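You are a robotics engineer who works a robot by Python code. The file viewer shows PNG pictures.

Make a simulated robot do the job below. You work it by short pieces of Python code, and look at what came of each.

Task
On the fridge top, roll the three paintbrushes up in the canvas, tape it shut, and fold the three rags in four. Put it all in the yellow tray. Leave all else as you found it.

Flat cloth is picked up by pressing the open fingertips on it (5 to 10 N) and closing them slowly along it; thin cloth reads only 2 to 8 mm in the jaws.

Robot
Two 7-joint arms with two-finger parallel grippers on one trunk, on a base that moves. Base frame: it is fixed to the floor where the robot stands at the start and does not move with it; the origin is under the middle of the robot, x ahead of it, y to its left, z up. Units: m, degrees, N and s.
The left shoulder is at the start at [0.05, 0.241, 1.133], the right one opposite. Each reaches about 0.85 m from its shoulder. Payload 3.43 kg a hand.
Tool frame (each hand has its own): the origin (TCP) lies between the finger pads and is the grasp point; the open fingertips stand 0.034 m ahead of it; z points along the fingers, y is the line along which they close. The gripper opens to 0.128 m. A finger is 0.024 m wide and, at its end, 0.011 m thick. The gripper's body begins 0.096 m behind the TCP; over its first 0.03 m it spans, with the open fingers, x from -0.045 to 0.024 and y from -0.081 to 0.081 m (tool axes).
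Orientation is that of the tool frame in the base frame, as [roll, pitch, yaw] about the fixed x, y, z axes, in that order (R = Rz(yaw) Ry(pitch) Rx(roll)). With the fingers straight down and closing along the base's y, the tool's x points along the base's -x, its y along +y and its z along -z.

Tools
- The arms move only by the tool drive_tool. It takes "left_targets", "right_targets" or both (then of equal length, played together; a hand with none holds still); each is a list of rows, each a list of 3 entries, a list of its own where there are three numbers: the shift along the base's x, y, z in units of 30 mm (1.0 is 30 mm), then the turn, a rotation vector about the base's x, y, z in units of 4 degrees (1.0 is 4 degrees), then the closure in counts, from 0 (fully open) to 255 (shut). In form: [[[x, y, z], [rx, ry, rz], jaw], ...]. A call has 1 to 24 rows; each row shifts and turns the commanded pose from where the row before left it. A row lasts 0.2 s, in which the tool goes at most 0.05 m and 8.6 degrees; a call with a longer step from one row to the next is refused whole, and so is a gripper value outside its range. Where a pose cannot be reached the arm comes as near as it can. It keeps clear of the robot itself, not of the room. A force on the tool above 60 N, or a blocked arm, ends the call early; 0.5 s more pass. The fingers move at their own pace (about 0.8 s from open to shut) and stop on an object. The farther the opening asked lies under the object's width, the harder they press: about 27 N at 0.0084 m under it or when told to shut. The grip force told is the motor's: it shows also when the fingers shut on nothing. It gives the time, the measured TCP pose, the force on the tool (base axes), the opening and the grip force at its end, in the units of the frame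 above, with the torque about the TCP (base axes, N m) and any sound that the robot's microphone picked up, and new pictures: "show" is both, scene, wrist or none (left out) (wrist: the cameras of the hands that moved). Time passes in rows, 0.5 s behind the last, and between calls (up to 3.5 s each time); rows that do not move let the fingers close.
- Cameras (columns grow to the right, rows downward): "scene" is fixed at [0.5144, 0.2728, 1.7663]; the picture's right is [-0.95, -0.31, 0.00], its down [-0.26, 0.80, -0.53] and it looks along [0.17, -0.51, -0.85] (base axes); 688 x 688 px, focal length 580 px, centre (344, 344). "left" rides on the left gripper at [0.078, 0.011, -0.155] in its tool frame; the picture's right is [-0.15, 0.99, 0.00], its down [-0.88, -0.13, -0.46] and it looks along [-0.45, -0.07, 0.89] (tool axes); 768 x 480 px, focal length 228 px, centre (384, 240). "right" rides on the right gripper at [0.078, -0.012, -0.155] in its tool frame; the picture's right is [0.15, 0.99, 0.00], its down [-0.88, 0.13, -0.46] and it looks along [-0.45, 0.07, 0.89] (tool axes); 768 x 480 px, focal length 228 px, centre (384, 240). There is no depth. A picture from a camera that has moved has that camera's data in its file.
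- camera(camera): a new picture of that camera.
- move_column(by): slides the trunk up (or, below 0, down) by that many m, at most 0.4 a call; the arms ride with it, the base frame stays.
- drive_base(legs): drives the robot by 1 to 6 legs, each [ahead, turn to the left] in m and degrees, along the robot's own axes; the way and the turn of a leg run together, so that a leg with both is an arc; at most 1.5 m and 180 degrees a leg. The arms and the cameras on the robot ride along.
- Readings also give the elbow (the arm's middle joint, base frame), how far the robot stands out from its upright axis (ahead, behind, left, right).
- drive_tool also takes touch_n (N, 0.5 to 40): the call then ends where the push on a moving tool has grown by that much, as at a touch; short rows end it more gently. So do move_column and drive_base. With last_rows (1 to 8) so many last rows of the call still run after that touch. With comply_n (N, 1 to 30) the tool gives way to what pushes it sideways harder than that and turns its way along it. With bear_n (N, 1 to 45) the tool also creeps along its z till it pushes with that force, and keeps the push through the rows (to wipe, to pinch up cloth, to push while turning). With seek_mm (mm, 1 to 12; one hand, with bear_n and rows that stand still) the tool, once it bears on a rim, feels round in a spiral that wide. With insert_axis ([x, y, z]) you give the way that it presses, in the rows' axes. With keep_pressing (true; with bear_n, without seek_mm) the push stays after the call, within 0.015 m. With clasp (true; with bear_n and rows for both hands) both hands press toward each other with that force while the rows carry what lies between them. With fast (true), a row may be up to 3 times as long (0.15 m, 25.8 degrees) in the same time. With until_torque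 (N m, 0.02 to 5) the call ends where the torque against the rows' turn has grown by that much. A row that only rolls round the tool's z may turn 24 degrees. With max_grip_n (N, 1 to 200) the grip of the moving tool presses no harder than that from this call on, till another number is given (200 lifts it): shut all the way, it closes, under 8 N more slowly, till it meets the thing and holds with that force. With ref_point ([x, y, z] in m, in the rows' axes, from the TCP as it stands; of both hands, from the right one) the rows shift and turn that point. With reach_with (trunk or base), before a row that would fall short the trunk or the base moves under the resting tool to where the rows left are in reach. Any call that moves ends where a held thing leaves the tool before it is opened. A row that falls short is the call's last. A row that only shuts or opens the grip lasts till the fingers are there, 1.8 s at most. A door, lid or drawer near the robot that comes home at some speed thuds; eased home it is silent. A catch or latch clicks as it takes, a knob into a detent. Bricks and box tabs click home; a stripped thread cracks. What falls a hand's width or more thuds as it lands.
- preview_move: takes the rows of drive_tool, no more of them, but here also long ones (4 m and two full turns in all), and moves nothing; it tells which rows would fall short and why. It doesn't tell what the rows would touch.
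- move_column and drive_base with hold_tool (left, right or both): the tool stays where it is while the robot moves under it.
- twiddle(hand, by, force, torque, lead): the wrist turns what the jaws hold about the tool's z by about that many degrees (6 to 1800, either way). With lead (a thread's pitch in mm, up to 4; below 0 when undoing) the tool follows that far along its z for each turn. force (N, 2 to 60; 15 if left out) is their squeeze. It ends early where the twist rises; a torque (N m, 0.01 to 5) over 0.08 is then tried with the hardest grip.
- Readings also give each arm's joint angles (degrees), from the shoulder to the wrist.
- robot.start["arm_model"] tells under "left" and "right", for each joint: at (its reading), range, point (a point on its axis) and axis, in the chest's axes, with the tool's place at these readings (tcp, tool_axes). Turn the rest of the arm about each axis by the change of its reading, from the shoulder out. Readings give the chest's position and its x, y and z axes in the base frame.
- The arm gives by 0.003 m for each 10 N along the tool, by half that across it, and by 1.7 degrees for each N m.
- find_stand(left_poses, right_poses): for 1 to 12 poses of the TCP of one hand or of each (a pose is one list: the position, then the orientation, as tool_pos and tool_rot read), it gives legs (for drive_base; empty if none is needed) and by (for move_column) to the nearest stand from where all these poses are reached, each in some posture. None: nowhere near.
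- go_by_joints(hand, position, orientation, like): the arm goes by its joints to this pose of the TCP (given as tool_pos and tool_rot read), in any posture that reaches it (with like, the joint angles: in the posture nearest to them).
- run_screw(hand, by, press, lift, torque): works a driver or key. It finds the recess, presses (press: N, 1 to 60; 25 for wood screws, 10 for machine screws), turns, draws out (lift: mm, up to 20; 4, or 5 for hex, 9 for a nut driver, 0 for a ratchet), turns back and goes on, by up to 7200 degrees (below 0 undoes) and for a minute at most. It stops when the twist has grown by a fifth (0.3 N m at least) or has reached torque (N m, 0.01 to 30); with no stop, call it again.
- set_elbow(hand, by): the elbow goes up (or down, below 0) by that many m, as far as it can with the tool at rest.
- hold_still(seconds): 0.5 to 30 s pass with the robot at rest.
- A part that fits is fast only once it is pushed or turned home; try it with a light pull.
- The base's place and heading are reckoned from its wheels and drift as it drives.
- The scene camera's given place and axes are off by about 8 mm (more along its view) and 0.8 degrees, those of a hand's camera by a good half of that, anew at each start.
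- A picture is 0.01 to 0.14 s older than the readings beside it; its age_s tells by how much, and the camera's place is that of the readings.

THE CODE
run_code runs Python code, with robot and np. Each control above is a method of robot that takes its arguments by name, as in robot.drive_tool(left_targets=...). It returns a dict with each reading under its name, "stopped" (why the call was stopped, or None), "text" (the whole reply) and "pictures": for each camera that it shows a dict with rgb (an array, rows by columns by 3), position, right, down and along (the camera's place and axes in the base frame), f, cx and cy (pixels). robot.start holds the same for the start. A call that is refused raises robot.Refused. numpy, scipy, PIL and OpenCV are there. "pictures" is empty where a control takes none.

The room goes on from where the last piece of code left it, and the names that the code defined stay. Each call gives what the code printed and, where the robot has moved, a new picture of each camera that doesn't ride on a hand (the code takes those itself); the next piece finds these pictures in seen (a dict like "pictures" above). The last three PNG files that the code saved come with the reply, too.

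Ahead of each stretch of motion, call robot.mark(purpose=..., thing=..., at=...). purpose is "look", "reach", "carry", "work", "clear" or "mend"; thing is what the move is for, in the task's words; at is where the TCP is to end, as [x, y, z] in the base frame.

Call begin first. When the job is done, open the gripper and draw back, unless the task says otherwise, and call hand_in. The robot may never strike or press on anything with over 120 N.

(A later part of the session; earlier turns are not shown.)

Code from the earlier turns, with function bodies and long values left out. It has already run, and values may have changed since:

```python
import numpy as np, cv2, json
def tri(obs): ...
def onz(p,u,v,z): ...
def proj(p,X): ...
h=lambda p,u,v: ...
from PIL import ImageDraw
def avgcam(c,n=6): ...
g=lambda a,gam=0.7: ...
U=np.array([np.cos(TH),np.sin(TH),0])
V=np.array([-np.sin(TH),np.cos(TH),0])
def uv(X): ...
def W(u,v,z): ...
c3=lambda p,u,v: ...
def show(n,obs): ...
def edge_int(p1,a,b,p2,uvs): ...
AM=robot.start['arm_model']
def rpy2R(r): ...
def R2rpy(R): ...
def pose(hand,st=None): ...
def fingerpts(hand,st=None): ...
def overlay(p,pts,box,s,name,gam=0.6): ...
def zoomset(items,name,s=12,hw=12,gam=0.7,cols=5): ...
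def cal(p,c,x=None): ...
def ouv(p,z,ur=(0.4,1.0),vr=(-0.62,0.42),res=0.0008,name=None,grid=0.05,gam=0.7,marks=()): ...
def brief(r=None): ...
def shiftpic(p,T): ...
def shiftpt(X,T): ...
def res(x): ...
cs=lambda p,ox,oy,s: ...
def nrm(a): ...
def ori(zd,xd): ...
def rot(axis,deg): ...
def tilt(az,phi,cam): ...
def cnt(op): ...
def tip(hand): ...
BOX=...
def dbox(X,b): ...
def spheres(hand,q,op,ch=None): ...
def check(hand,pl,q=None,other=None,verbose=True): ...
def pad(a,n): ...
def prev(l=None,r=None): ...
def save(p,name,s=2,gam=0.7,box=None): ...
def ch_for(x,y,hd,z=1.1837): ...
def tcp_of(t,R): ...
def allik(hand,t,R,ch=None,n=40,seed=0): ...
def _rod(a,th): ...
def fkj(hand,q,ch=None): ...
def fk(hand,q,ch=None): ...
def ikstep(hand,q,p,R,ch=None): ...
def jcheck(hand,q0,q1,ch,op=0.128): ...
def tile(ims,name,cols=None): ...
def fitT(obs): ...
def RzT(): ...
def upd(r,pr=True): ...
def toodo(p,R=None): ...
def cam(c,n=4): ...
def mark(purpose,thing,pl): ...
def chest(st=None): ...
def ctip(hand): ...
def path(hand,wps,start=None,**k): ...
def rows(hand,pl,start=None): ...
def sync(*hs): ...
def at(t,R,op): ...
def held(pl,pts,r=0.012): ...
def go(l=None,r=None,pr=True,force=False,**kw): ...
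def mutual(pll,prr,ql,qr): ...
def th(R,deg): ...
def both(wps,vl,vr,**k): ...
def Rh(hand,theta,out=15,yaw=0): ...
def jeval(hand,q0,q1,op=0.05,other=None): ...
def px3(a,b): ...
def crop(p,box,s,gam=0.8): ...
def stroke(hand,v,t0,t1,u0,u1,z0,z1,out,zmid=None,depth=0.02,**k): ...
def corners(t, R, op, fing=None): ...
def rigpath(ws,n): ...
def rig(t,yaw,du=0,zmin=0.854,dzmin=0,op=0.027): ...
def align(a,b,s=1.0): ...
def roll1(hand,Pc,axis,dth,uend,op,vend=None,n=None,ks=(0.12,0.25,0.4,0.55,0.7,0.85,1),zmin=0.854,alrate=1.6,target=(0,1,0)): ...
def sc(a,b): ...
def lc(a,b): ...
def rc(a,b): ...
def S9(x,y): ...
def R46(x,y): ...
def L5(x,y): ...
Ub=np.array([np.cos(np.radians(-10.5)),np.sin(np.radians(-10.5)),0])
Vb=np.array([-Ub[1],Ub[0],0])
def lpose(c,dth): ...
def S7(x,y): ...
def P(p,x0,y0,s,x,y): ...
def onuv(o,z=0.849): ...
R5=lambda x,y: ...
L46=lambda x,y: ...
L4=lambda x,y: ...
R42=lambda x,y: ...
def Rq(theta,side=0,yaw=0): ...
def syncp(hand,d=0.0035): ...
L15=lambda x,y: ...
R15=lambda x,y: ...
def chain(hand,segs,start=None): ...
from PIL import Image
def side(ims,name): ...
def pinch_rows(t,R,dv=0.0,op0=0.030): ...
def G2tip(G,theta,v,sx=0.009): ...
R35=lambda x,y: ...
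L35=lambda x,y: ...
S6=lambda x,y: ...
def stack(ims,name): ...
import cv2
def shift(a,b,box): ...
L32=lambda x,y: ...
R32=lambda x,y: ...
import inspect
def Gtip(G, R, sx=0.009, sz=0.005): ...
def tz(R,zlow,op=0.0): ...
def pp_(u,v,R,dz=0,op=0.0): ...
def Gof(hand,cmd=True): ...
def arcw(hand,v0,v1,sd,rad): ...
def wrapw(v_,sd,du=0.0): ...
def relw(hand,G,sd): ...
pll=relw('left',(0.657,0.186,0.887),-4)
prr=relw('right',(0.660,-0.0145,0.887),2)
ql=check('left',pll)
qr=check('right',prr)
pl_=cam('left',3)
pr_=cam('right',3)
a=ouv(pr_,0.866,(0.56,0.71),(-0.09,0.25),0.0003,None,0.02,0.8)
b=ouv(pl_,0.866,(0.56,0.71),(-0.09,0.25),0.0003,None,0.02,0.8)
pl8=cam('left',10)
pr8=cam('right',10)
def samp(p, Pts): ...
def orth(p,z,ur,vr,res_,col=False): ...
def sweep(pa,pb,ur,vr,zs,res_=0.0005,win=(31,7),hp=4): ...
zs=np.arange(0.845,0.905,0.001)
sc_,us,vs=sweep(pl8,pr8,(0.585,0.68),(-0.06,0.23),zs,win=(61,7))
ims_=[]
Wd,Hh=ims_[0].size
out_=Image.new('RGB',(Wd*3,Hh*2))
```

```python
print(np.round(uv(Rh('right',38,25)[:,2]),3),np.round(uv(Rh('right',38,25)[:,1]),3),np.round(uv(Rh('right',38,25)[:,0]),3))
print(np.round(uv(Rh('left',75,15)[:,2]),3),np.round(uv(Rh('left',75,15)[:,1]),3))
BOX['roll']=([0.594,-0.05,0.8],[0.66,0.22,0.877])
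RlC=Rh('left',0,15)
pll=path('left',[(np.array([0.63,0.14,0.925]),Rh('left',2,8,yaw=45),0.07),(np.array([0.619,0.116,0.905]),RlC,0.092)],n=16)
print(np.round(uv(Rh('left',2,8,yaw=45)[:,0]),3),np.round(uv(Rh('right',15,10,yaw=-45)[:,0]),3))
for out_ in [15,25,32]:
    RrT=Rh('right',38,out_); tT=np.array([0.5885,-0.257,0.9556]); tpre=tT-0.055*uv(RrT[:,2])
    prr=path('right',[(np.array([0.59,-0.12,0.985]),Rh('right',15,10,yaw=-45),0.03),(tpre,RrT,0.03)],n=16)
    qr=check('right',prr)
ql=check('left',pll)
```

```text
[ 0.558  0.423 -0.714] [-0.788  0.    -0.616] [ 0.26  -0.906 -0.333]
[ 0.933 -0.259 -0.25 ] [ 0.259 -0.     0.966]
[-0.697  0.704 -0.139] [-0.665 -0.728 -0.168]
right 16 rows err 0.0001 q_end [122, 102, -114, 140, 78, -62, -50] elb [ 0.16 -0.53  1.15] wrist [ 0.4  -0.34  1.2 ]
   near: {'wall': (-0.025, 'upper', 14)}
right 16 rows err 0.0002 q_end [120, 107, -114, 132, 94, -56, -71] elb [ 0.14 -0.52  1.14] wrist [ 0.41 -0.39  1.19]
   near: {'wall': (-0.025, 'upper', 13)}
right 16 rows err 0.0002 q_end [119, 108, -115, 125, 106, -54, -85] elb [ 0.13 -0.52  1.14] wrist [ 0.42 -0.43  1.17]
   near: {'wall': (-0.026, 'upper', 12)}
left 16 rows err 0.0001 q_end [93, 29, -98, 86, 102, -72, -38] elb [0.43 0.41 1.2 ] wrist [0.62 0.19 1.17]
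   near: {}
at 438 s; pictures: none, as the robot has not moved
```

```python
RrC=Rh('right',0,15)
prr=path('right',[(np.array([0.636,0.01,0.925]),Rh('right',1,8,yaw=-45),0.07),(np.array([0.619,0.044,0.905]),RrC,0.092)],n=16)
RlW=Rh('left',15,25)
pll=path('left',[(np.array([0.63,0.19,0.945]),Rh('left',8,14,yaw=45),0.03),(np.array([0.60,0.18,0.97]),RlW,0.03)],n=16)
ql=check('left',pll); qr=check('right',prr); mutual(pll,prr,ql,qr)
def strokew(hand,u_,v_,op,ths,out=15,zmin=0.853,zr=0.856):
    w=[]
    for t_ in ths:
        R__=Rh(hand,t_,out); a_=np.radians(t_)
        z1=zmin-corners(np.array([u_,v_,0.0]),R__,op)[:,2].min()
        z2=zr+0.073*np.sin(a_)-0.131*np.cos(a_)*np.cos(np.radians(out))
        w.append((np.array([u_,v_,max(z1,z2)]),R__,0.0)); 
    return w
w=strokew('right',0.619,0.05,0.045,[0,15,30,45,60,68,75])
print([round(x[0][2],4) for x in w])
p2=path('right',w,start=prr[-1],n=16)
q2=check('right',p2,q=qr[-1])
RlT=Rh('left',38,25); tT=np.array([0.5885,-0.257,0.9556]); tpre=tT-0.055*uv(RlT[:,2])
p3=path('left',[(np.array([0.60,0.04,1.03]),Rh('left',25,25),0.03),(np.array([0.565,-0.14,1.02]),Rh('left',35,25),0.03),(tpre,RlT,0.03),(tT,RlT,0.03)],start=pll[-1],n=20)
q3=check('left',p3,q=ql[-1])
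mutual(p3,[p2[-1]]*20,q3,[q2[-1]]*20)
```

```text
left 16 rows err 0.0002 q_end [100, 54, -98, 109, 101, -60, -44] elb [0.33 0.52 1.21] wrist [0.54 0.29 1.21]
   near: {}
right 16 rows err 0.0002 q_end [95, 21, -100, 85, 102, -69, -25] elb [ 0.48 -0.29  1.2 ] wrist [ 0.62 -0.03  1.17]
   near: {}
   mutual (0.057, 'body', 'body', 3)
[np.float64(0.8561), np.float64(0.8647), np.float64(0.8724), np.float64(0.8789), np.float64(0.8836), np.float64(0.8852), np.float64(0.8938)]
right 16 rows err 0.0002 q_end [80, 12, -128, 118, -11, -96, 36] elb [ 0.48 -0.25  1.12] wrist [ 0.37 -0.02  0.96]
   near: {'fridge': (0.009, 'body', 15), 'roll': (0.027, 'fing', 4)}
left 20 rows err 0.0002 q_end [99, -21, -104, 79, 57, -57, 15] elb [0.44 0.15 1.22] wrist [ 0.44 -0.14  1.15]
   near: {'tape': (0.03, 'fing', 19)}
   mutual (-0.059, 'hand', 'fore', 19)
at 438 s; pictures: none, as the robot has not moved
```

```python
import io,contextlib
def quiet(f,*a,**k):
    b=io.StringIO()
    with contextlib.redirect_stdout(b): r_=f(*a,**k)
    return r_,b.getvalue()
tT=np.array([0.5885,-0.257,0.9556])
for th_ in [5,15,22,30]:
  for out_ in [-20,-10,0,10]:
    RrT=Rh('right',th_,out_); tpre=tT-0.05*np.array([0.616,0,-0.788])
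    prr=path('right',[(np.array([0.60,-0.12,0.985]),Rh('right',th_/2,out_/2,yaw=-45),0.03),(tpre,RrT,0.03),(tT,RrT,0.03)],n=18)
    qr,txt=quiet(check,'right',prr); print(th_,out_,txt.replace('\n',' ')[22:])
print(AM['right'] if 'right' in AM else AM)
```

```text
5 -20 02 q_end [111, 46, -112, 108, 88, -95, -27] elb [ 0.41 -0.42  1.26] wrist [ 0.57 -0.16  1.21]    near: {'tape': (0.032, 'fing', 17)} 
5 -10 02 q_end [111, 54, -109, 109, 91, -90, -33] elb [ 0.38 -0.45  1.25] wrist [ 0.57 -0.21  1.22]    near: {'wall': (0.046, 'upper', 15), 'tape': (0.035, 'fing', 17)} 
5 0 02 q_end [110, 61, -107, 109, 95, -84, -41] elb [ 0.35 -0.47  1.23] wrist [ 0.56 -0.26  1.22]    near: {'wall': (0.022, 'upper', 15), 'tape': (0.036, 'fing', 17)} 
5 10 01 q_end [108, 68, -105, 107, 101, -79, -49] elb [ 0.33 -0.49  1.22] wrist [ 0.57 -0.3   1.22]    near: {'wall': (0.005, 'upper', 15), 'tape': (0.035, 'fing', 17)} 
15 -20 01 q_end [114, 49, -115, 119, 80, -91, -17] elb [ 0.39 -0.43  1.26] wrist [ 0.52 -0.16  1.2 ]    near: {'tape': (0.031, 'fing', 17)} 
15 -10 02 q_end [114, 59, -112, 120, 82, -85, -25] elb [ 0.36 -0.46  1.25] wrist [ 0.52 -0.21  1.21]    near: {'wall': (0.031, 'upper', 15), 'tape': (0.034, 'fing', 17)} 
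15 0 02 q_end [113, 67, -110, 120, 86, -78, -34] elb [ 0.33 -0.49  1.23] wrist [ 0.52 -0.26  1.22]    near: {'wall': (0.006, 'upper', 15), 'tape': (0.035, 'fing', 17)} 
15 10 01 q_end [112, 74, -109, 118, 92, -72, -45] elb [ 0.3  -0.5   1.21] wrist [ 0.52 -0.3   1.21]    near: {'wall': (-0.009, 'upper', 15), 'tape': (0.034, 'fing', 17)} 
22 -20 01 q_end [116, 51, -118, 125, 73, -89, -10] elb [ 0.39 -0.44  1.27] wrist [ 0.49 -0.16  1.19]    near: {'tape': (0.031, 'fing', 17)} 
22 -10 02 q_end [116, 61, -115, 127, 74, -82, -19] elb [ 0.35 -0.47  1.25] wrist [ 0.49 -0.21  1.2 ]    near: {'wall': (0.022, 'upper', 15), 'tape': (0.033, 'fing', 17)} 
22 0 02 q_end [115, 71, -113, 127, 78, -74, -29] elb [ 0.31 -0.5   1.23] wrist [ 0.49 -0.26  1.21]    near: {'wall': (-0.003, 'upper', 15), 'tape': (0.034, 'fing', 17)} 
22 10 01 q_end [114, 79, -112, 124, 85, -67, -42] elb [ 0.27 -0.51  1.21] wrist [ 0.49 -0.3   1.2 ]    near: {'wall': (-0.017, 'upper', 15), 'tape': (0.033, 'fing', 17)} 
30 -20 01 q_end [117, 52, -122, 132, 64, -88, -1] elb [ 0.38 -0.44  1.27] wrist [ 0.46 -0.16  1.18]    near: {'tape': (0.031, 'fing', 17)} 
30 -10 01 q_end [117, 64, -120, 134, 63, -80, -11] elb [ 0.34 -0.48  1.24] wrist [ 0.46 -0.21  1.19]    near: {'wall': (0.014, 'upper', 15), 'tape': (0.034, 'fing', 17)} 
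30 0 01 q_end [117, 75, -118, 134, 66, -71, -23] elb [ 0.29 -0.51  1.22] wrist [ 0.45 -0.26  1.19]    near: {'wall': (-0.012, 'upper', 15), 'tape': (0.034, 'fing', 17)} 
30 10 02 q_end [116, 84, -117, 131, 74, -61, -38] elb [ 0.25 -0.52  1.2 ] wrist [ 0.46 -0.3   1.19]    near: {'wall': (-0.023, 'upper', 15), 'tape': (0.034, 'fing', 17)} 
{'at': [7.0, 134.29, 10.95, 95.79, 136.69, -100.56, 11.98], 'range': [[-66.0, 170.0], [-23.0, 147.0], [-147.0, 147.0], [2.0, 144.0], [-164.0, 164.0], [-115.0, 115.0], [-172.0, 172.0]], 'point': [[0.05, -0.1767, 0.0], [0.05, -0.2411, 0.0], [0.0421, -0.3077, 0.0645], [0.0428, -0.4604, 0.22], [0.1353, -0.4548, 0.2519], [0.3315, -0.4131, 0.2893], [0.3315, -0.4131, 0.2343]], 'axis': [[0.0, -1.0, 0.0], [-0.9926, 0.0, -0.1218], [-0.0851, -0.7158, 0.6931], [-0.2741, 0.6856, 0.6744], [0.9616, 0.2041, 0.1834], [0.2077, -0.9782, 0.0], [0.0001, 0.0001, -1.0]], 'slides': [False, False, False, False, False, False, False], 'tcp': [0.3315, -0.4131, 0.0533], 'tool_axes': [[-1.0, -0.0002, -0.0001], [-0.0002, 1.0, 0.0001], [0.0001, 0.0001, -1.0]]}
at 438 s; pictures: none, as the robot has not moved
```

```python
RrT=Rh('right',25,-15); Dt=np.array([0.616,0,-0.788])
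tpre=tT-0.05*Dt+np.array([0,0.008,0])
prr=path('right',[(np.array([0.60,-0.12,0.985]),Rh('right',12,-8,yaw=-45),0.03),(tpre,RrT,0.03)],n=16)
RlC=Rh('left',0,18)
pll=path('left',[(np.array([0.635,0.155,0.925]),Rh('left',1,10,yaw=45),0.07),(np.array([0.619,0.122,0.905]),RlC,0.092)],n=16)
ql=check('left',pll); qr=check('right',prr); mutual(pll,prr,ql,qr)
mark('reach','tape',prr)
r=go(l=pll,r=prr)
ps=cam('scene',4);pl_=cam('left',4); pr_=cam('right',6)
save(pr_,'r.png',4,0.7,box=(230,110,560,330))
save(pl_,'l.png',4,0.9,box=(230,110,560,330))
save(ps,'s.png',6,0.7,box=(350,240,510,380))
```

```text
left 16 rows err 0.0002 q_end [92, 32, -97, 87, 104, -71, -41] elb [0.42 0.43 1.19] wrist [0.62 0.21 1.16]
   near: {}
right 16 rows err 0.0001 q_end [123, 58, -115, 134, 77, -90, -9] elb [ 0.35 -0.46  1.27] wrist [ 0.45 -0.18  1.23]
   near: {'wall': (0.041, 'upper', 15)}
   mutual (0.068, 'body', 'body', 0)
left tip [0.6174 0.1221 0.9052] z [ 0.   -0.3  -0.95] x [-0.    0.95 -0.3 ] open 0.092 g 0.0 F [-0.5 -0.3  1.4] elb [0.42 0.43 1.19] q [92, 32, -96, 88, 103, -71, -40]
right tip [ 0.5572 -0.2494  0.9932] z [ 0.41 -0.26 -0.87] x [-0.11 -0.97  0.24] open 0.0293 g 0.1 F [-1.8 -0.2  0.6] elb [ 0.35 -0.46  1.27] q [123, 58, -116, 135, 77, -90, -9]
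t 442.0 chest [ 0.1192 -0.0016  1.1828]
  > left joints allow a turn about the tool's z of: [130.0, -230.0]
  > right joints allow a turn about the tool's z of: [180.0, -160.0]
  > stops so far: 1
at 442 s; pictures: scene, r.png, l.png, s.png
```

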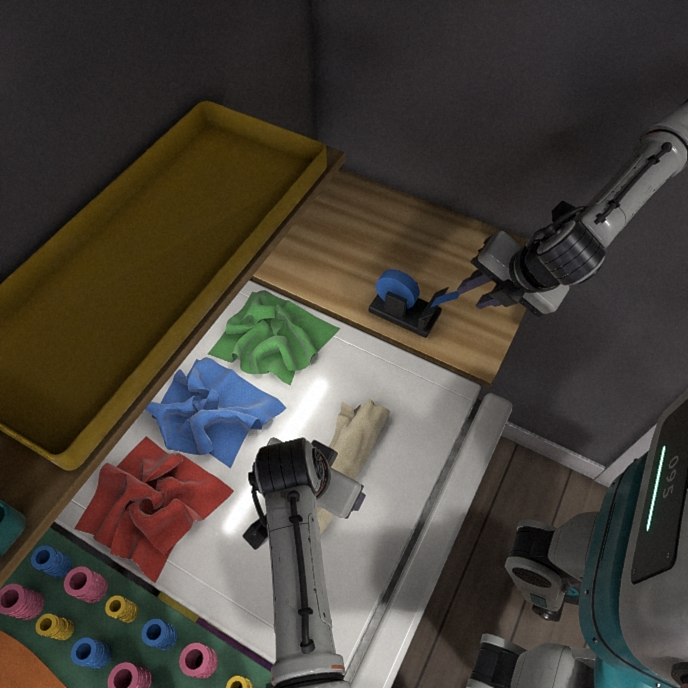

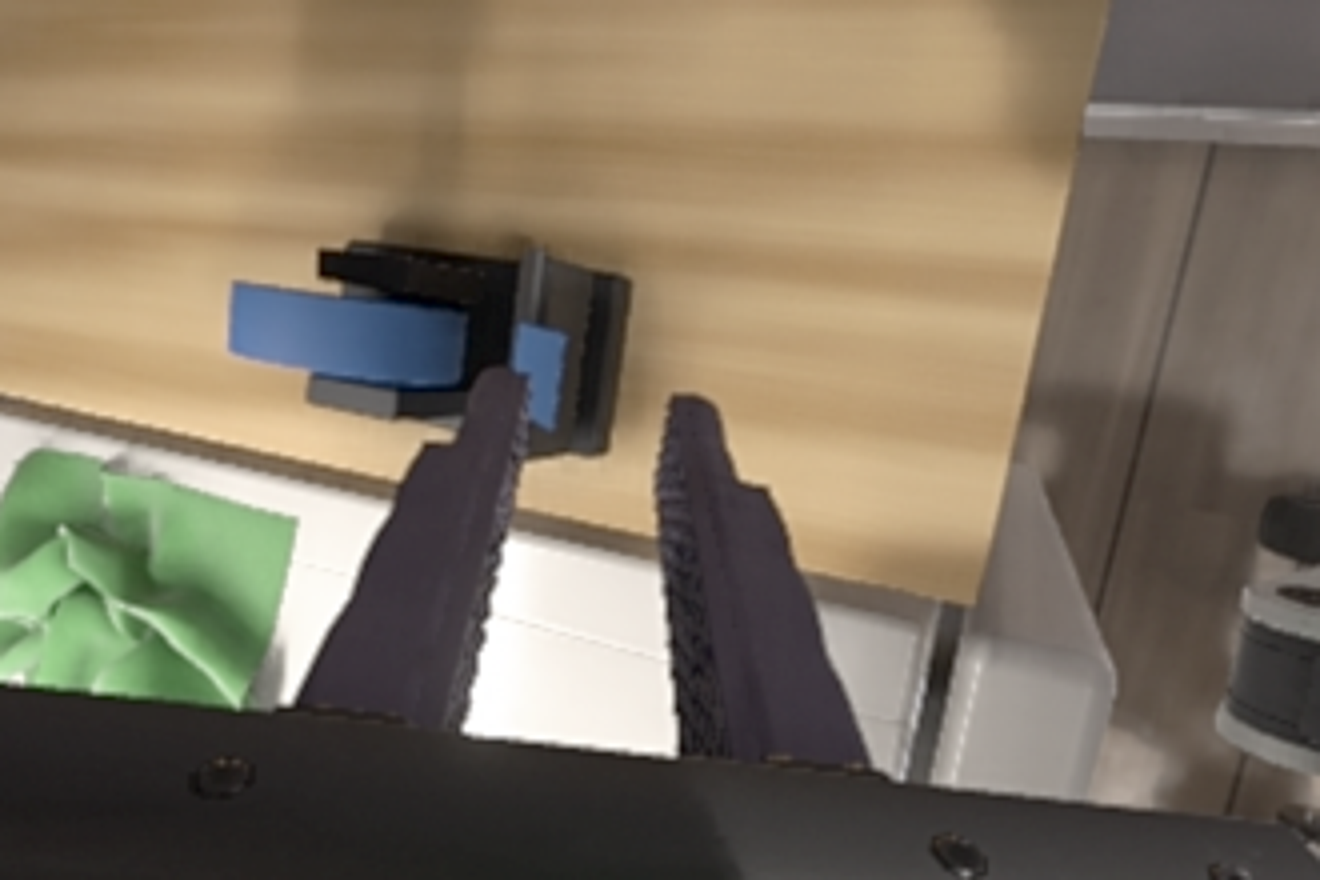

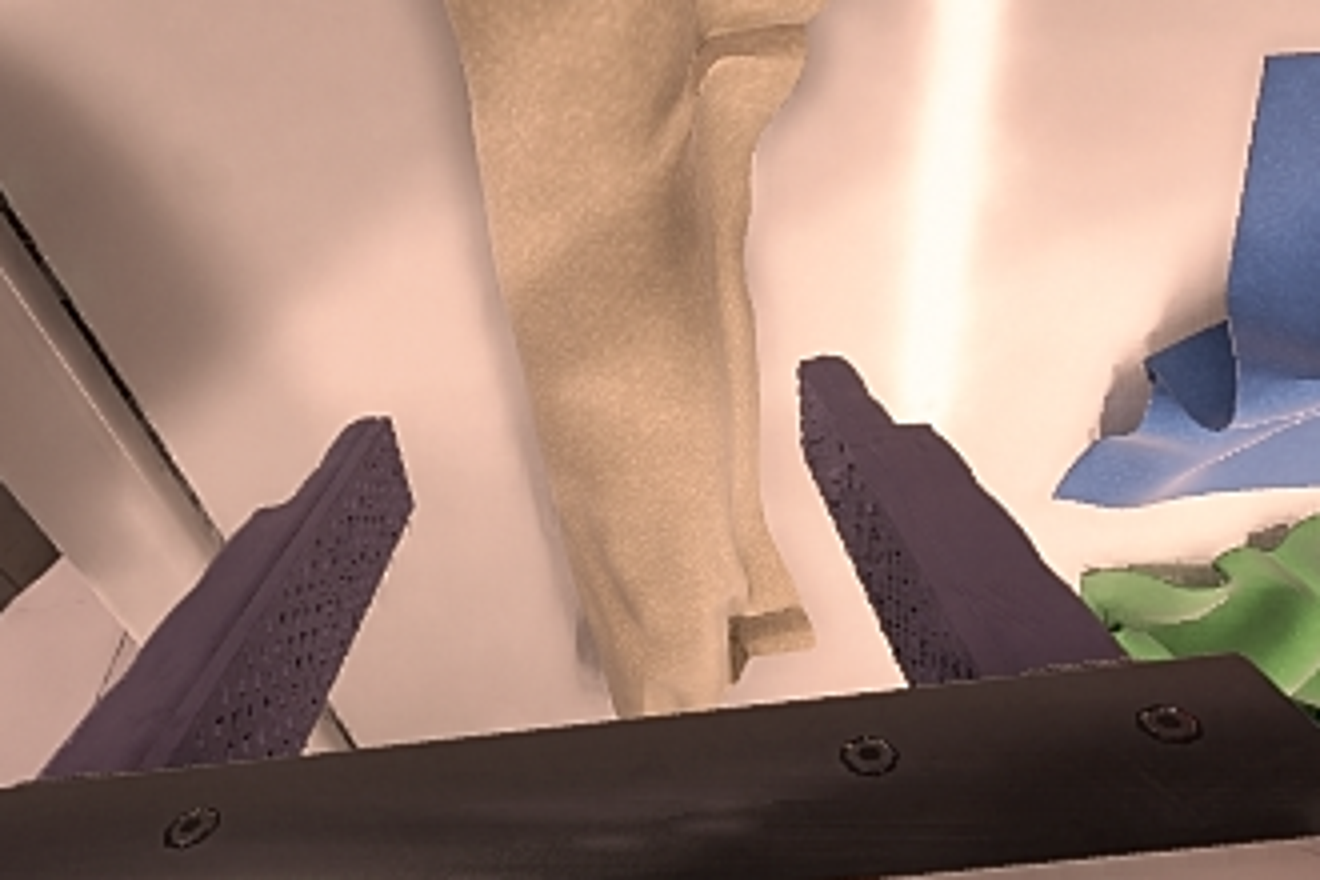

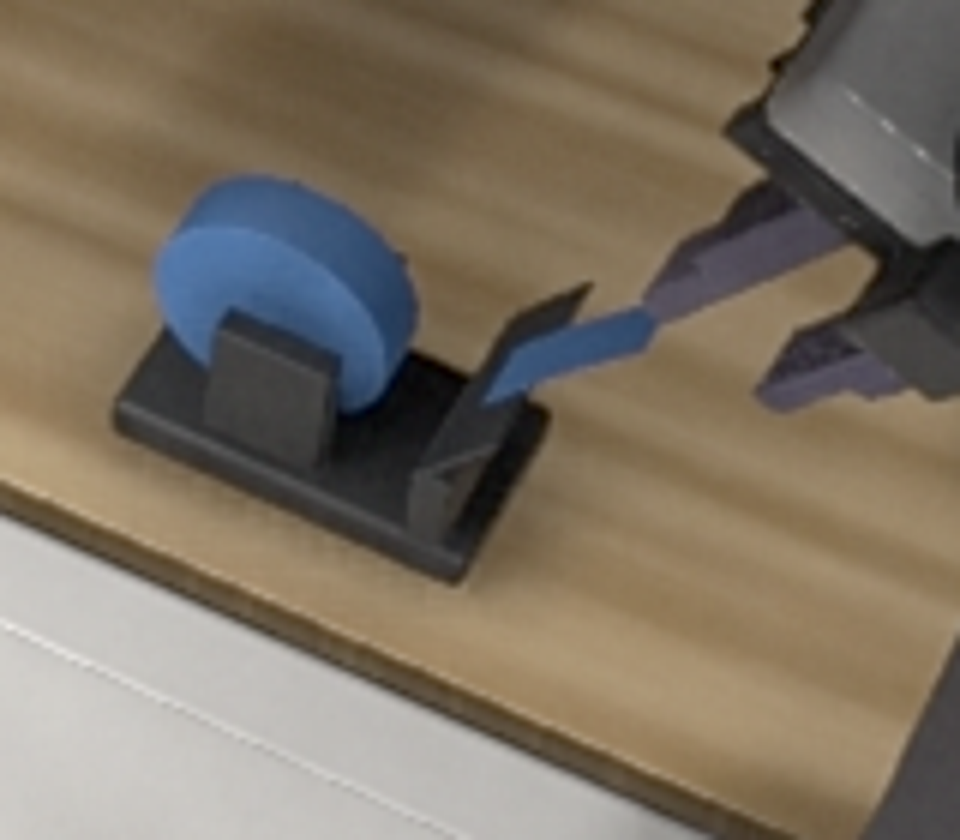

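```python
show('tipR',[P(pr_,230,110,4,568,333),P(ps,350,240,6,652,309)])
show('tipL',[P(pr_,230,110,4,556,430),P(ps,350,240,6,642,350)])
show('baseR',[P(pr_,230,110,4,517,322),P(ps,350,240,6,517,347)])
for pt in [(0.578,-0.2685,0.969),(0.578,-0.2455,0.969),(0.621,-0.2685,0.914)]:
    x_=proj(pr_,W(*pt)); print(pt,(np.array(x_[:2])-[230,110])*4, (np.array(proj(ps,W(*pt))[:2])-[350,240])*6)
t_,R__=tip('right')
for c_ in corners(t_,R__,0.0293)[[0,3,6,9]]:
    print(np.round(c_,4),(np.array(proj(pr_,W(*c_))[:2])-[230,110])*4,(np.array(proj(ps,W(*c_))[:2])-[350,240])*6)
save(pr_,'r.png',12,0.6,box=(335,165,415,235))
```

```text
tipR [ 0.5258 -0.3712  0.9594] uv [ 0.5846 -0.2692  0.9594] [0.0004, 0.0004]
tipL [ 0.5249 -0.3466  0.9711] uv [ 0.5793 -0.2451  0.9711] [0.0001, 0.0001]
baseR [ 0.5627 -0.3782  0.9176] uv [ 0.6222 -0.2693  0.9176] [0.0015, 0.0015]
(0.578, -0.2685, 0.969) [574.08986726 335.89631403] [674.03060679 295.57697042]
(0.578, -0.2455, 0.969) [562.49778105 427.10733568] [641.97829172 352.06664036]
(0.621, -0.2685, 0.914) [527.20235346 325.98317694] [512.07663588 350.15671557]
[ 0.5718 -0.2378  0.9966] [529.1776838  470.67866505] [667.963438   321.14457719]
[ 0.5691 -0.261   1.0023] [540.47650464 369.54164546] [713.54461909 254.09295503]
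[ 0.5453 -0.2378  0.9841] [656.80371518 487.41182892] [748.70729321 385.8405198 ]
[ 0.5426 -0.261   0.9898] [675.01213269 388.22296183] [793.68875596 318.7060921 ]
at 442 s; pictures: r.png
```

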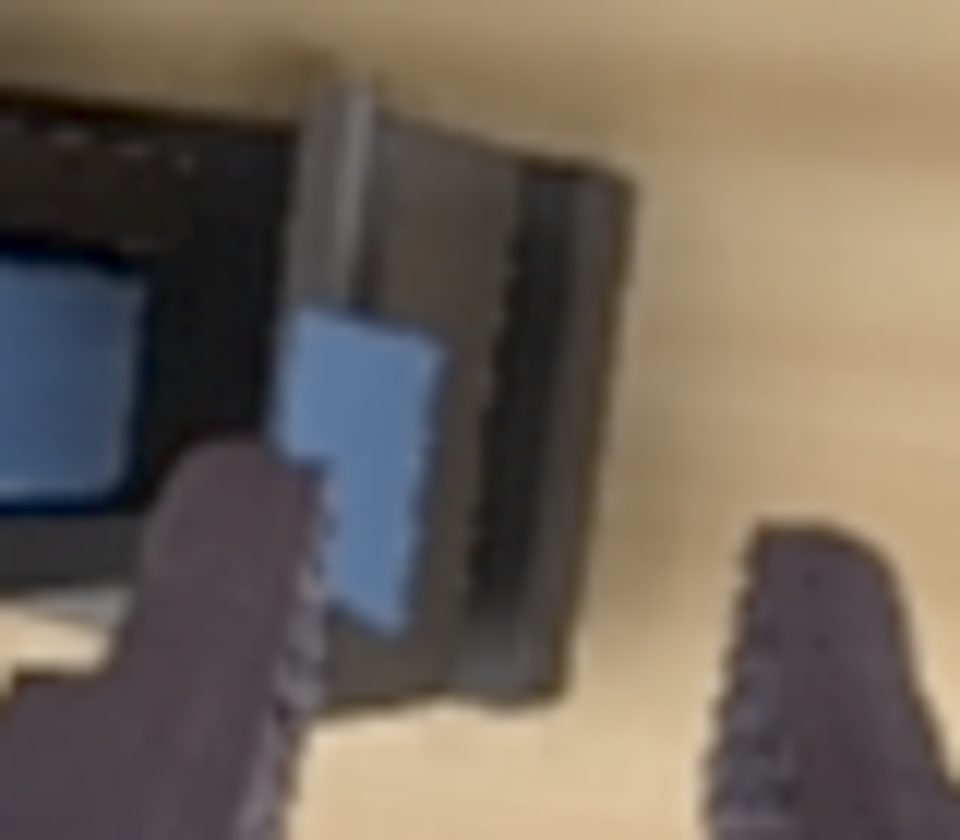

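```python
RrT=Rh('right',29,-15); tT=np.array([0.5888,-0.2575,0.9585])
prr=chain('right',[([(tT-0.02*Dt+np.array([0,0.003,0]),RrT,0.026),(tT,RrT,0.02)],6),([(tT,RrT,0.0)],1),2])
qr=check('right',prr)
mark('reach','tape',prr)
r=go(r=prr)
ps=cam('scene',4); pr_=cam('right',6)
side([crop(pr_,(320,150,440,270),7,0.6),crop(ps,(370,240,490,360),7,0.6)],'a.png')
```

```text
right 9 rows err 0.0002 q_end [117, 58, -119, 132, 65, -85, -7] elb [ 0.36 -0.46  1.25] wrist [ 0.46 -0.19  1.19]
   near: {'wall': (0.039, 'upper', 2), 'tape': (0.031, 'fing', 6)}
left tip [0.6173 0.1224 0.9052] z [ 0.   -0.3  -0.95] x [-0.    0.95 -0.3 ] open 0.092 g 0.1 F [-0.   0.2  1.2] elb [0.42 0.43 1.19] q [92, 32, -96, 88, 103, -71, -40]
right tip [ 0.5889 -0.2575  0.9566] z [ 0.47 -0.26 -0.84] x [-0.13 -0.96  0.23] open 0.0016 g 27.2 F [-1.3 -1.2  0.3] elb [ 0.36 -0.46  1.26] q [117, 58, -120, 132, 64, -85, -7]
t 444.6 chest [ 0.1194 -0.0015  1.1828]
  > right joints allow a turn about the tool's z of: [180.0, -170.0]
  > stops so far: 1
at 445 s; pictures: scene, a.png
```

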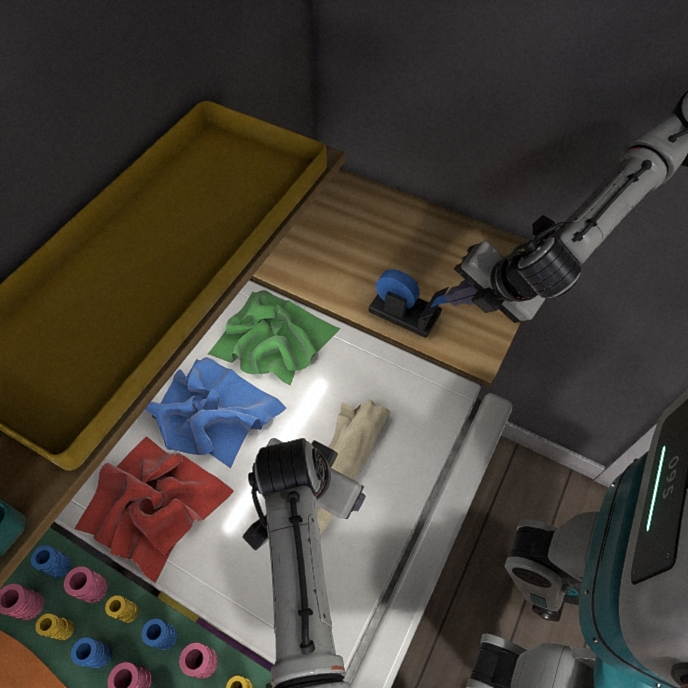

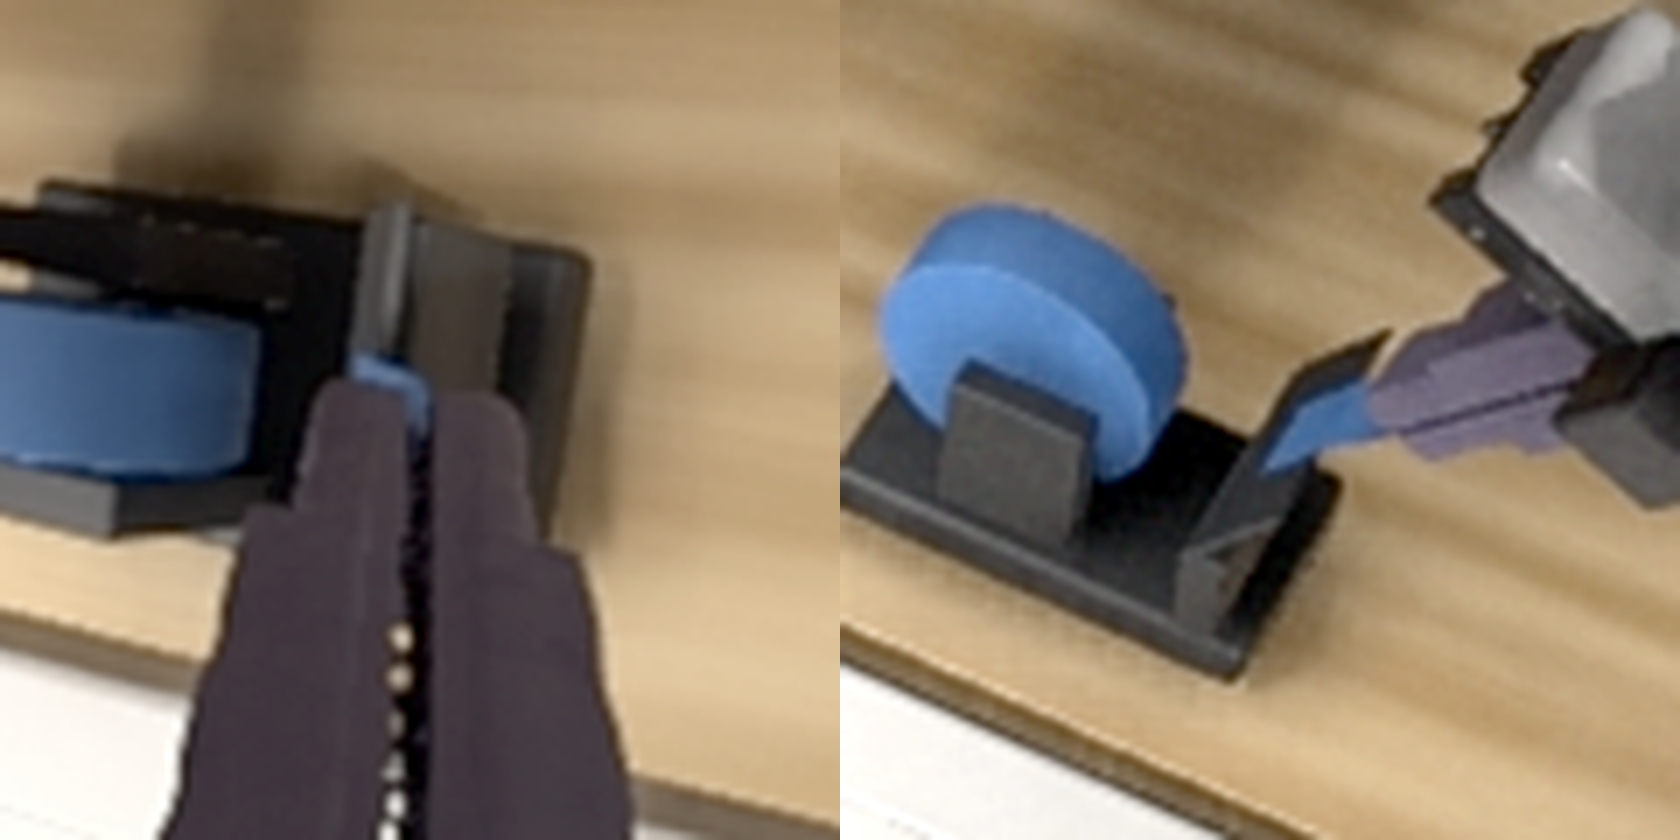

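```python
prr=path('right',[(np.array([0.599,-0.2575,0.966]),Rh('right',24,-15),0),(np.array([0.610,-0.2575,0.976]),Rh('right',17,-15),0),(np.array([0.614,-0.2575,0.995]),Rh('right',12,-15),0)],n=10)
qr=check('right',prr)
mark('carry','tape',prr)
r=go(r=prr,touch_n=8)
print(r['stopped'])
ps=cam('scene',4); pr_=cam('right',6)
side([crop(pr_,(320,150,440,270),7,0.6),crop(ps,(360,230,480,350),7,0.6)],'a.png')
```

```text
right 10 rows err 0.0001 q_end [121, 49, -116, 109, 90, -89, -29] elb [ 0.38 -0.43  1.28] wrist [ 0.56 -0.19  1.25]
   near: {'wall': (0.042, 'upper', 0), 'tape': (0.031, 'fing', 0)}
left tip [0.6172 0.1225 0.9052] z [ 0.   -0.3  -0.95] x [-0.    0.95 -0.3 ] open 0.092 g 0.0 F [-0.4  0.3  1.2] elb [0.42 0.43 1.19] q [92, 32, -96, 88, 103, -71, -40]
right tip [ 0.6134 -0.2566  0.9941] z [ 0.2  -0.26 -0.94] x [-0.05 -0.97  0.25] open 0.0016 g 27.1 F [-0.2 -1.5  1.4] elb [ 0.38 -0.43  1.28] q [120, 50, -115, 110, 89, -90, -29]
t 447.3 chest [ 0.1193 -0.0015  1.1821]
  > right joints allow a turn about the tool's z of: [200.0, -140.0]
  > stops so far: 1
None
at 447 s; pictures: scene, a.png
```

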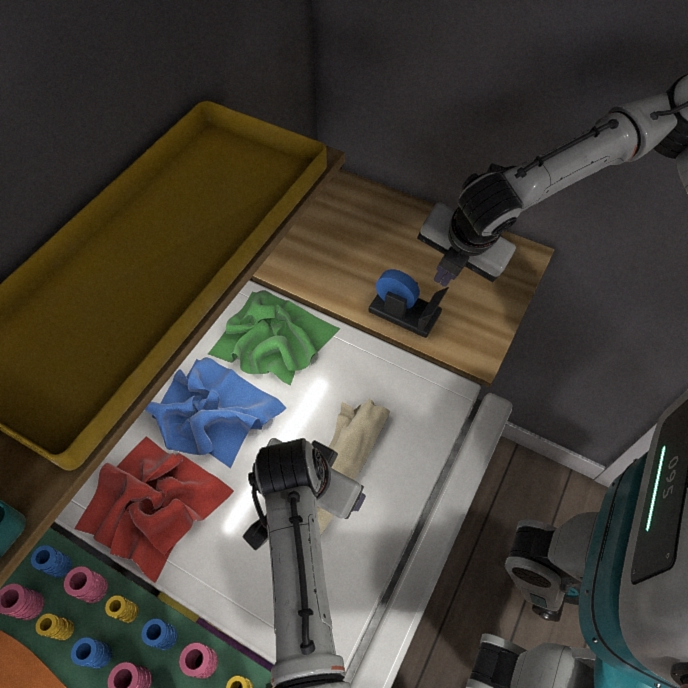

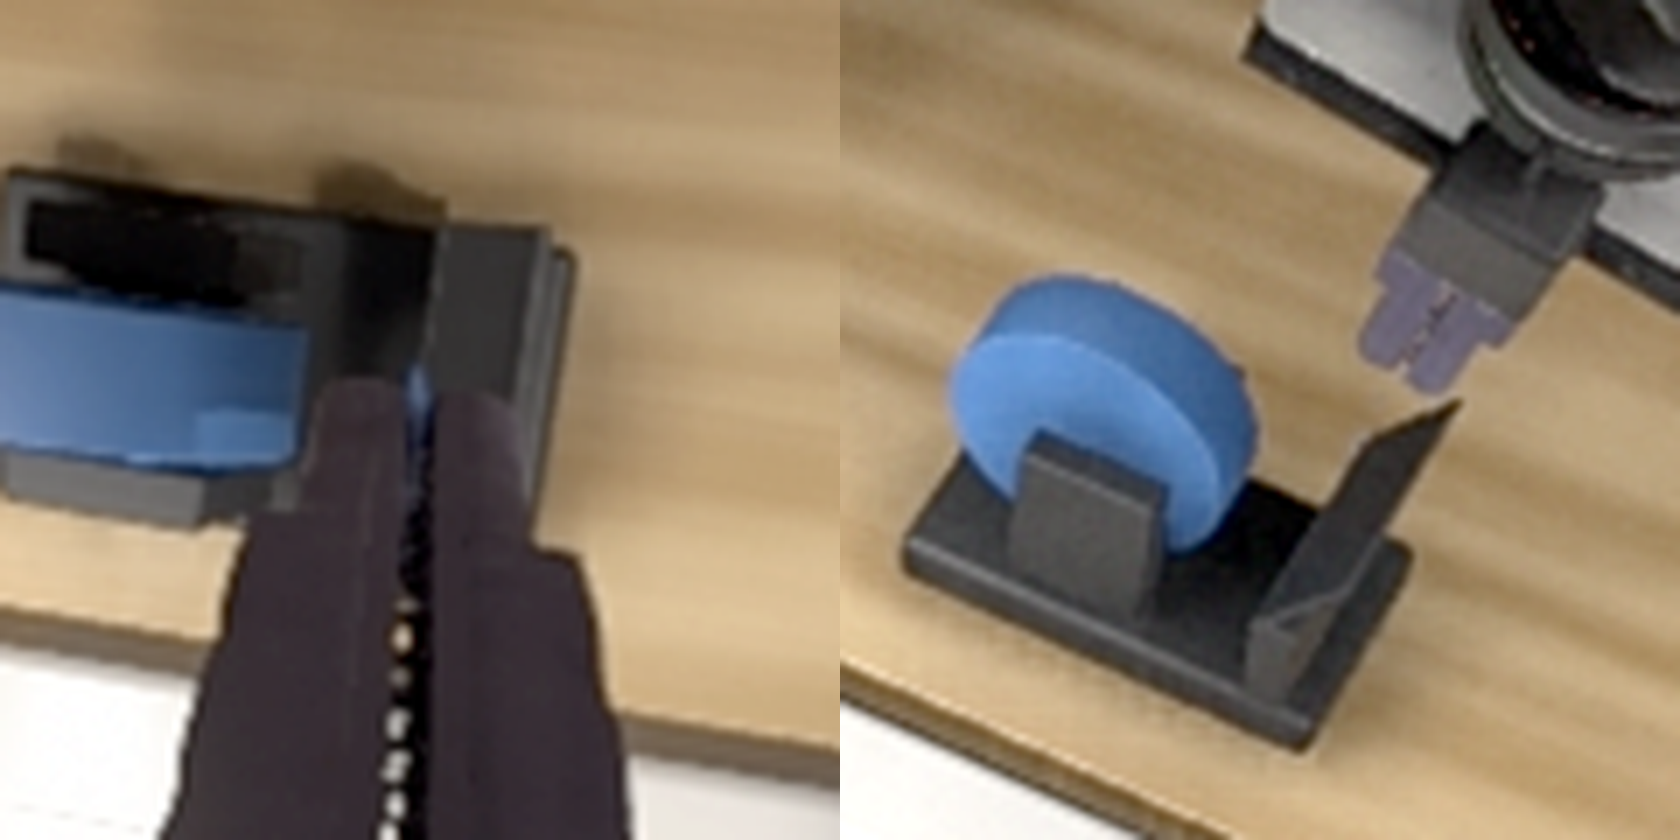

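```python
prr=path('right',[(np.array([0.607,-0.22,1.012]),Rh('right',14,-13),0),(np.array([0.595,-0.12,1.005]),Rh('right',24,-5),0),(np.array([0.59,-0.04,0.985]),Rh('right',35,3),0)],n=12)
tC=np.array([0.6205,0.111,0.8535+0.012*np.sin(np.radians(18))])
pll=path('left',[(tC,RlC,0.092)],n=12)
ql=check('left',pll); qr=check('right',prr); mutual(pll,prr,ql,qr)
mark('reach','canvas roll',pll)
r=go(l=pll,r=prr)
pl_=cam('left',4)
print(tip('left')[0], corners(*tip('left'),0.092)[:,2].min())
save(pl_,'l0.png',4,0.9,box=(230,110,560,330))
pr_=cam('right',4); ps=cam('scene',4)
side([crop(pr_,(280,130,480,330),4,0.8),crop(ps,(290,340,450,500),5,0.8)],'a.png')
```

```text
left 12 rows err 0.0 q_end [87, 30, -98, 85, 100, -66, -41] elb [0.42 0.42 1.17] wrist [0.62 0.19 1.11]
   near: {'roll': (0.03, 'fing', 11)}
right 12 rows err 0.0001 q_end [115, 30, -109, 128, 67, -76, 15] elb [ 0.44 -0.34  1.29] wrist [ 0.44 -0.05  1.21]
   near: {}
   mutual (0.153, 'body', 'fing', 11)
left tip [0.6189 0.1116 0.8582] z [ 0.   -0.3  -0.95] x [-0.    0.95 -0.3 ] open 0.092 g 0.1 F [-0.3 -0.7  0.2] elb [0.42 0.42 1.17] q [88, 30, -99, 86, 100, -66, -40]
right tip [ 0.5899 -0.0399  0.9835] z [ 0.57  0.05 -0.82] x [ 0.03 -1.   -0.04] open 0.0016 g 27.2 F [-1.8 -2.3  1.8] elb [ 0.44 -0.34  1.29] q [114, 30, -109, 128, 67, -76, 15]
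t 450.8 chest [ 0.1193 -0.0015  1.1822]
  > left joints allow a turn about the tool's z of: [130.0, -230.0]
  > right joints allow a turn about the tool's z of: [180.0, -200.0]
  > stops so far: 1
[0.61893423 0.11159104 0.85819157] 0.8544683010164592
at 451 s; pictures: scene, l0.png, a.png
```

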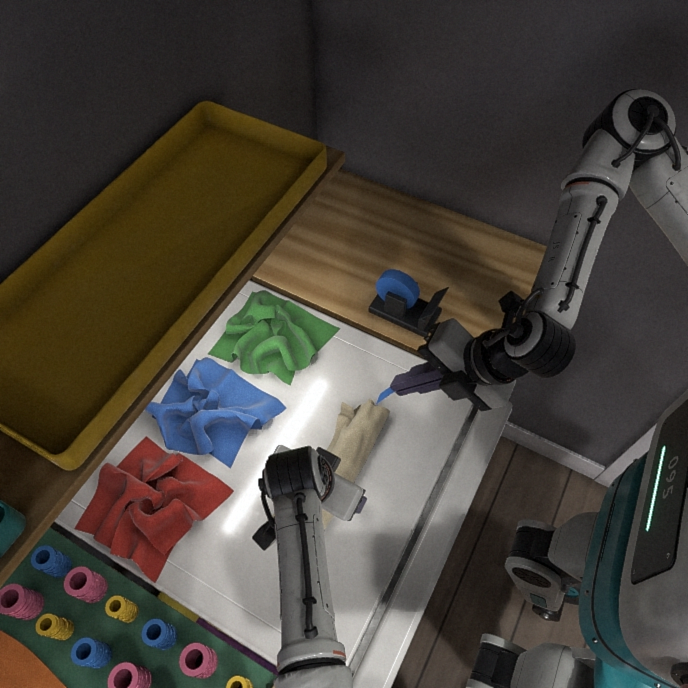

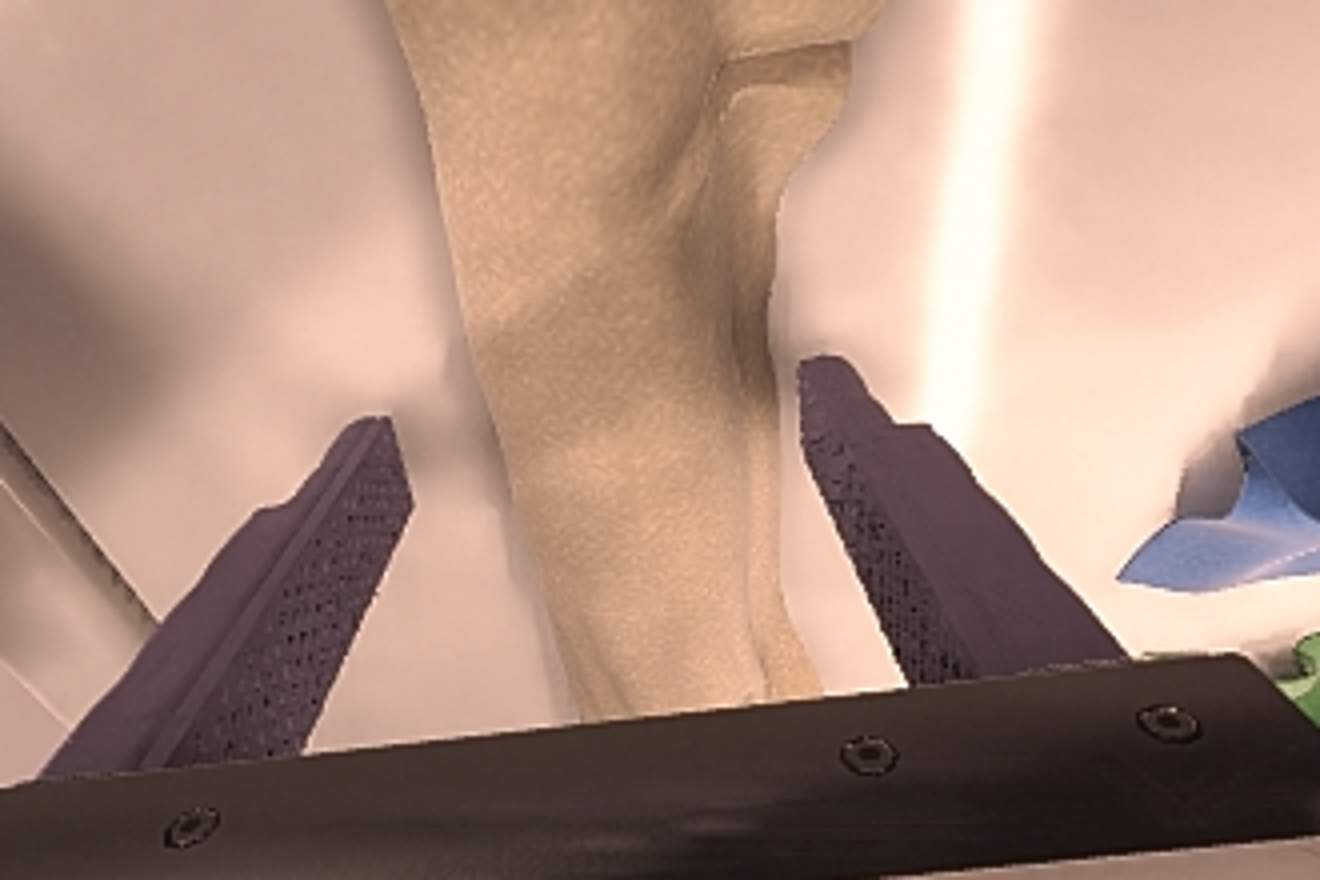

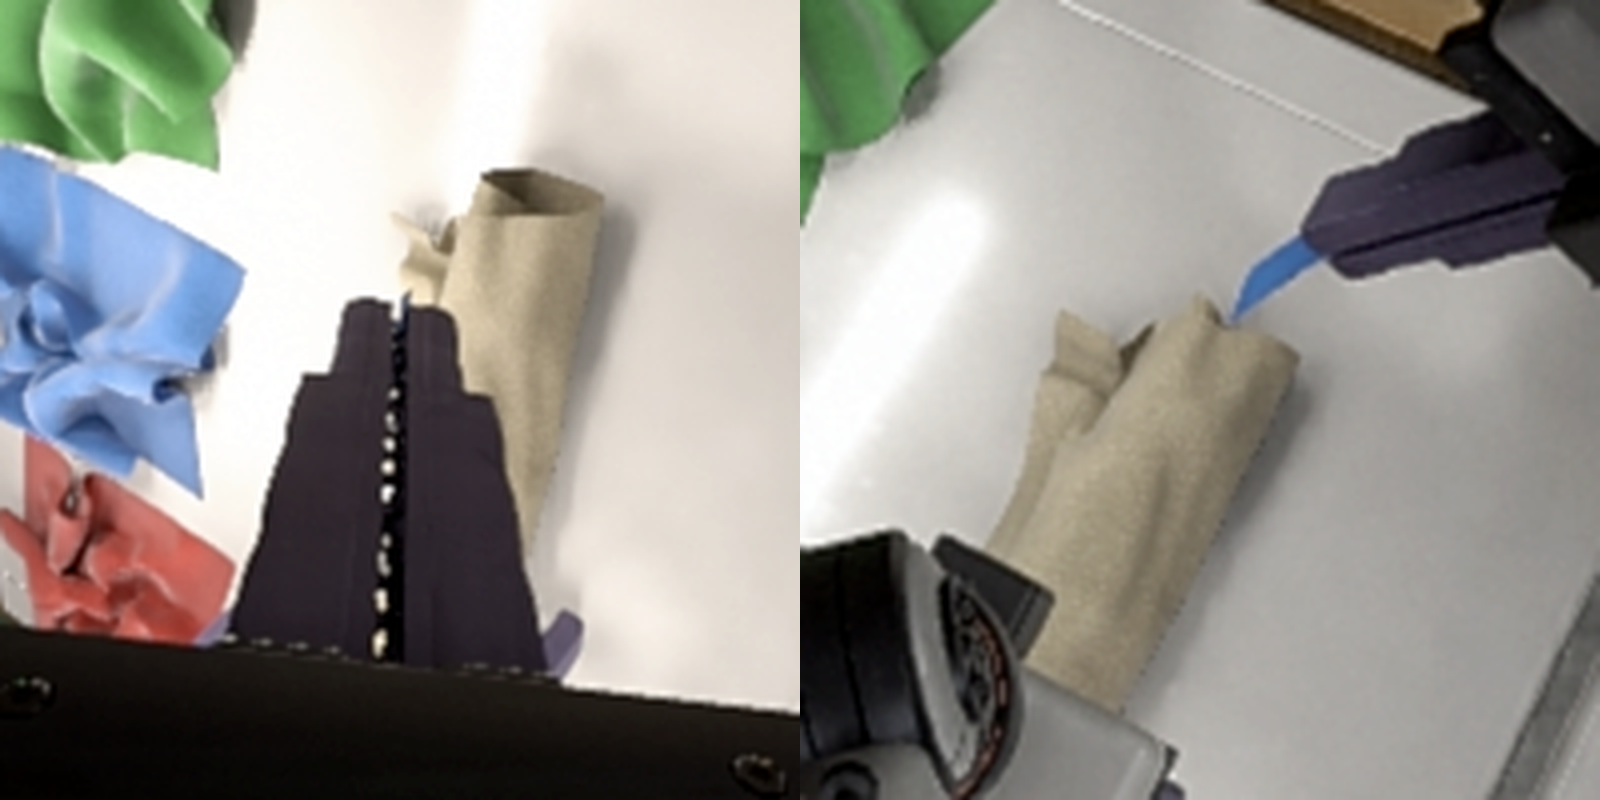

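```python
tC=tC+np.array([0,0,-0.002])
pll=chain('left',[([(tC,RlC,0.085)],1),([(tC,RlC,0.07)],1),([(tC,RlC,0.0)],1),3])
r=go(l=pll,max_grip_n=6)
pl_=cam('left',4)
save(pl_,'l0.png',4,0.9,box=(230,60,560,330))
pr_=cam('right',4); ps=cam('scene',4)
side([crop(pr_,(280,130,480,330),4,0.8),crop(ps,(280,390,440,550),5,0.8)],'a.png')
```

```text
left tip [0.6188 0.1119 0.8562] z [ 0.   -0.3  -0.95] x [-0.    0.95 -0.3 ] open 0.0504 g 7.0 F [-0.6  0.1  0.7] elb [0.42 0.42 1.17] q [88, 30, -99, 86, 100, -66, -40]
right tip [ 0.5898 -0.0398  0.9834] z [ 0.57  0.05 -0.82] x [ 0.03 -1.   -0.04] open 0.0016 g 27.1 F [-1.8 -2.3  1.8] elb [ 0.44 -0.34  1.29] q [114, 30, -109, 128, 67, -76, 15]
t 454.7 chest [ 0.1193 -0.0015  1.1822]
  > left joints allow a turn about the tool's z of: [130.0, -230.0]
  > stops so far: 1
at 455 s; pictures: scene, l0.png, a.png
```

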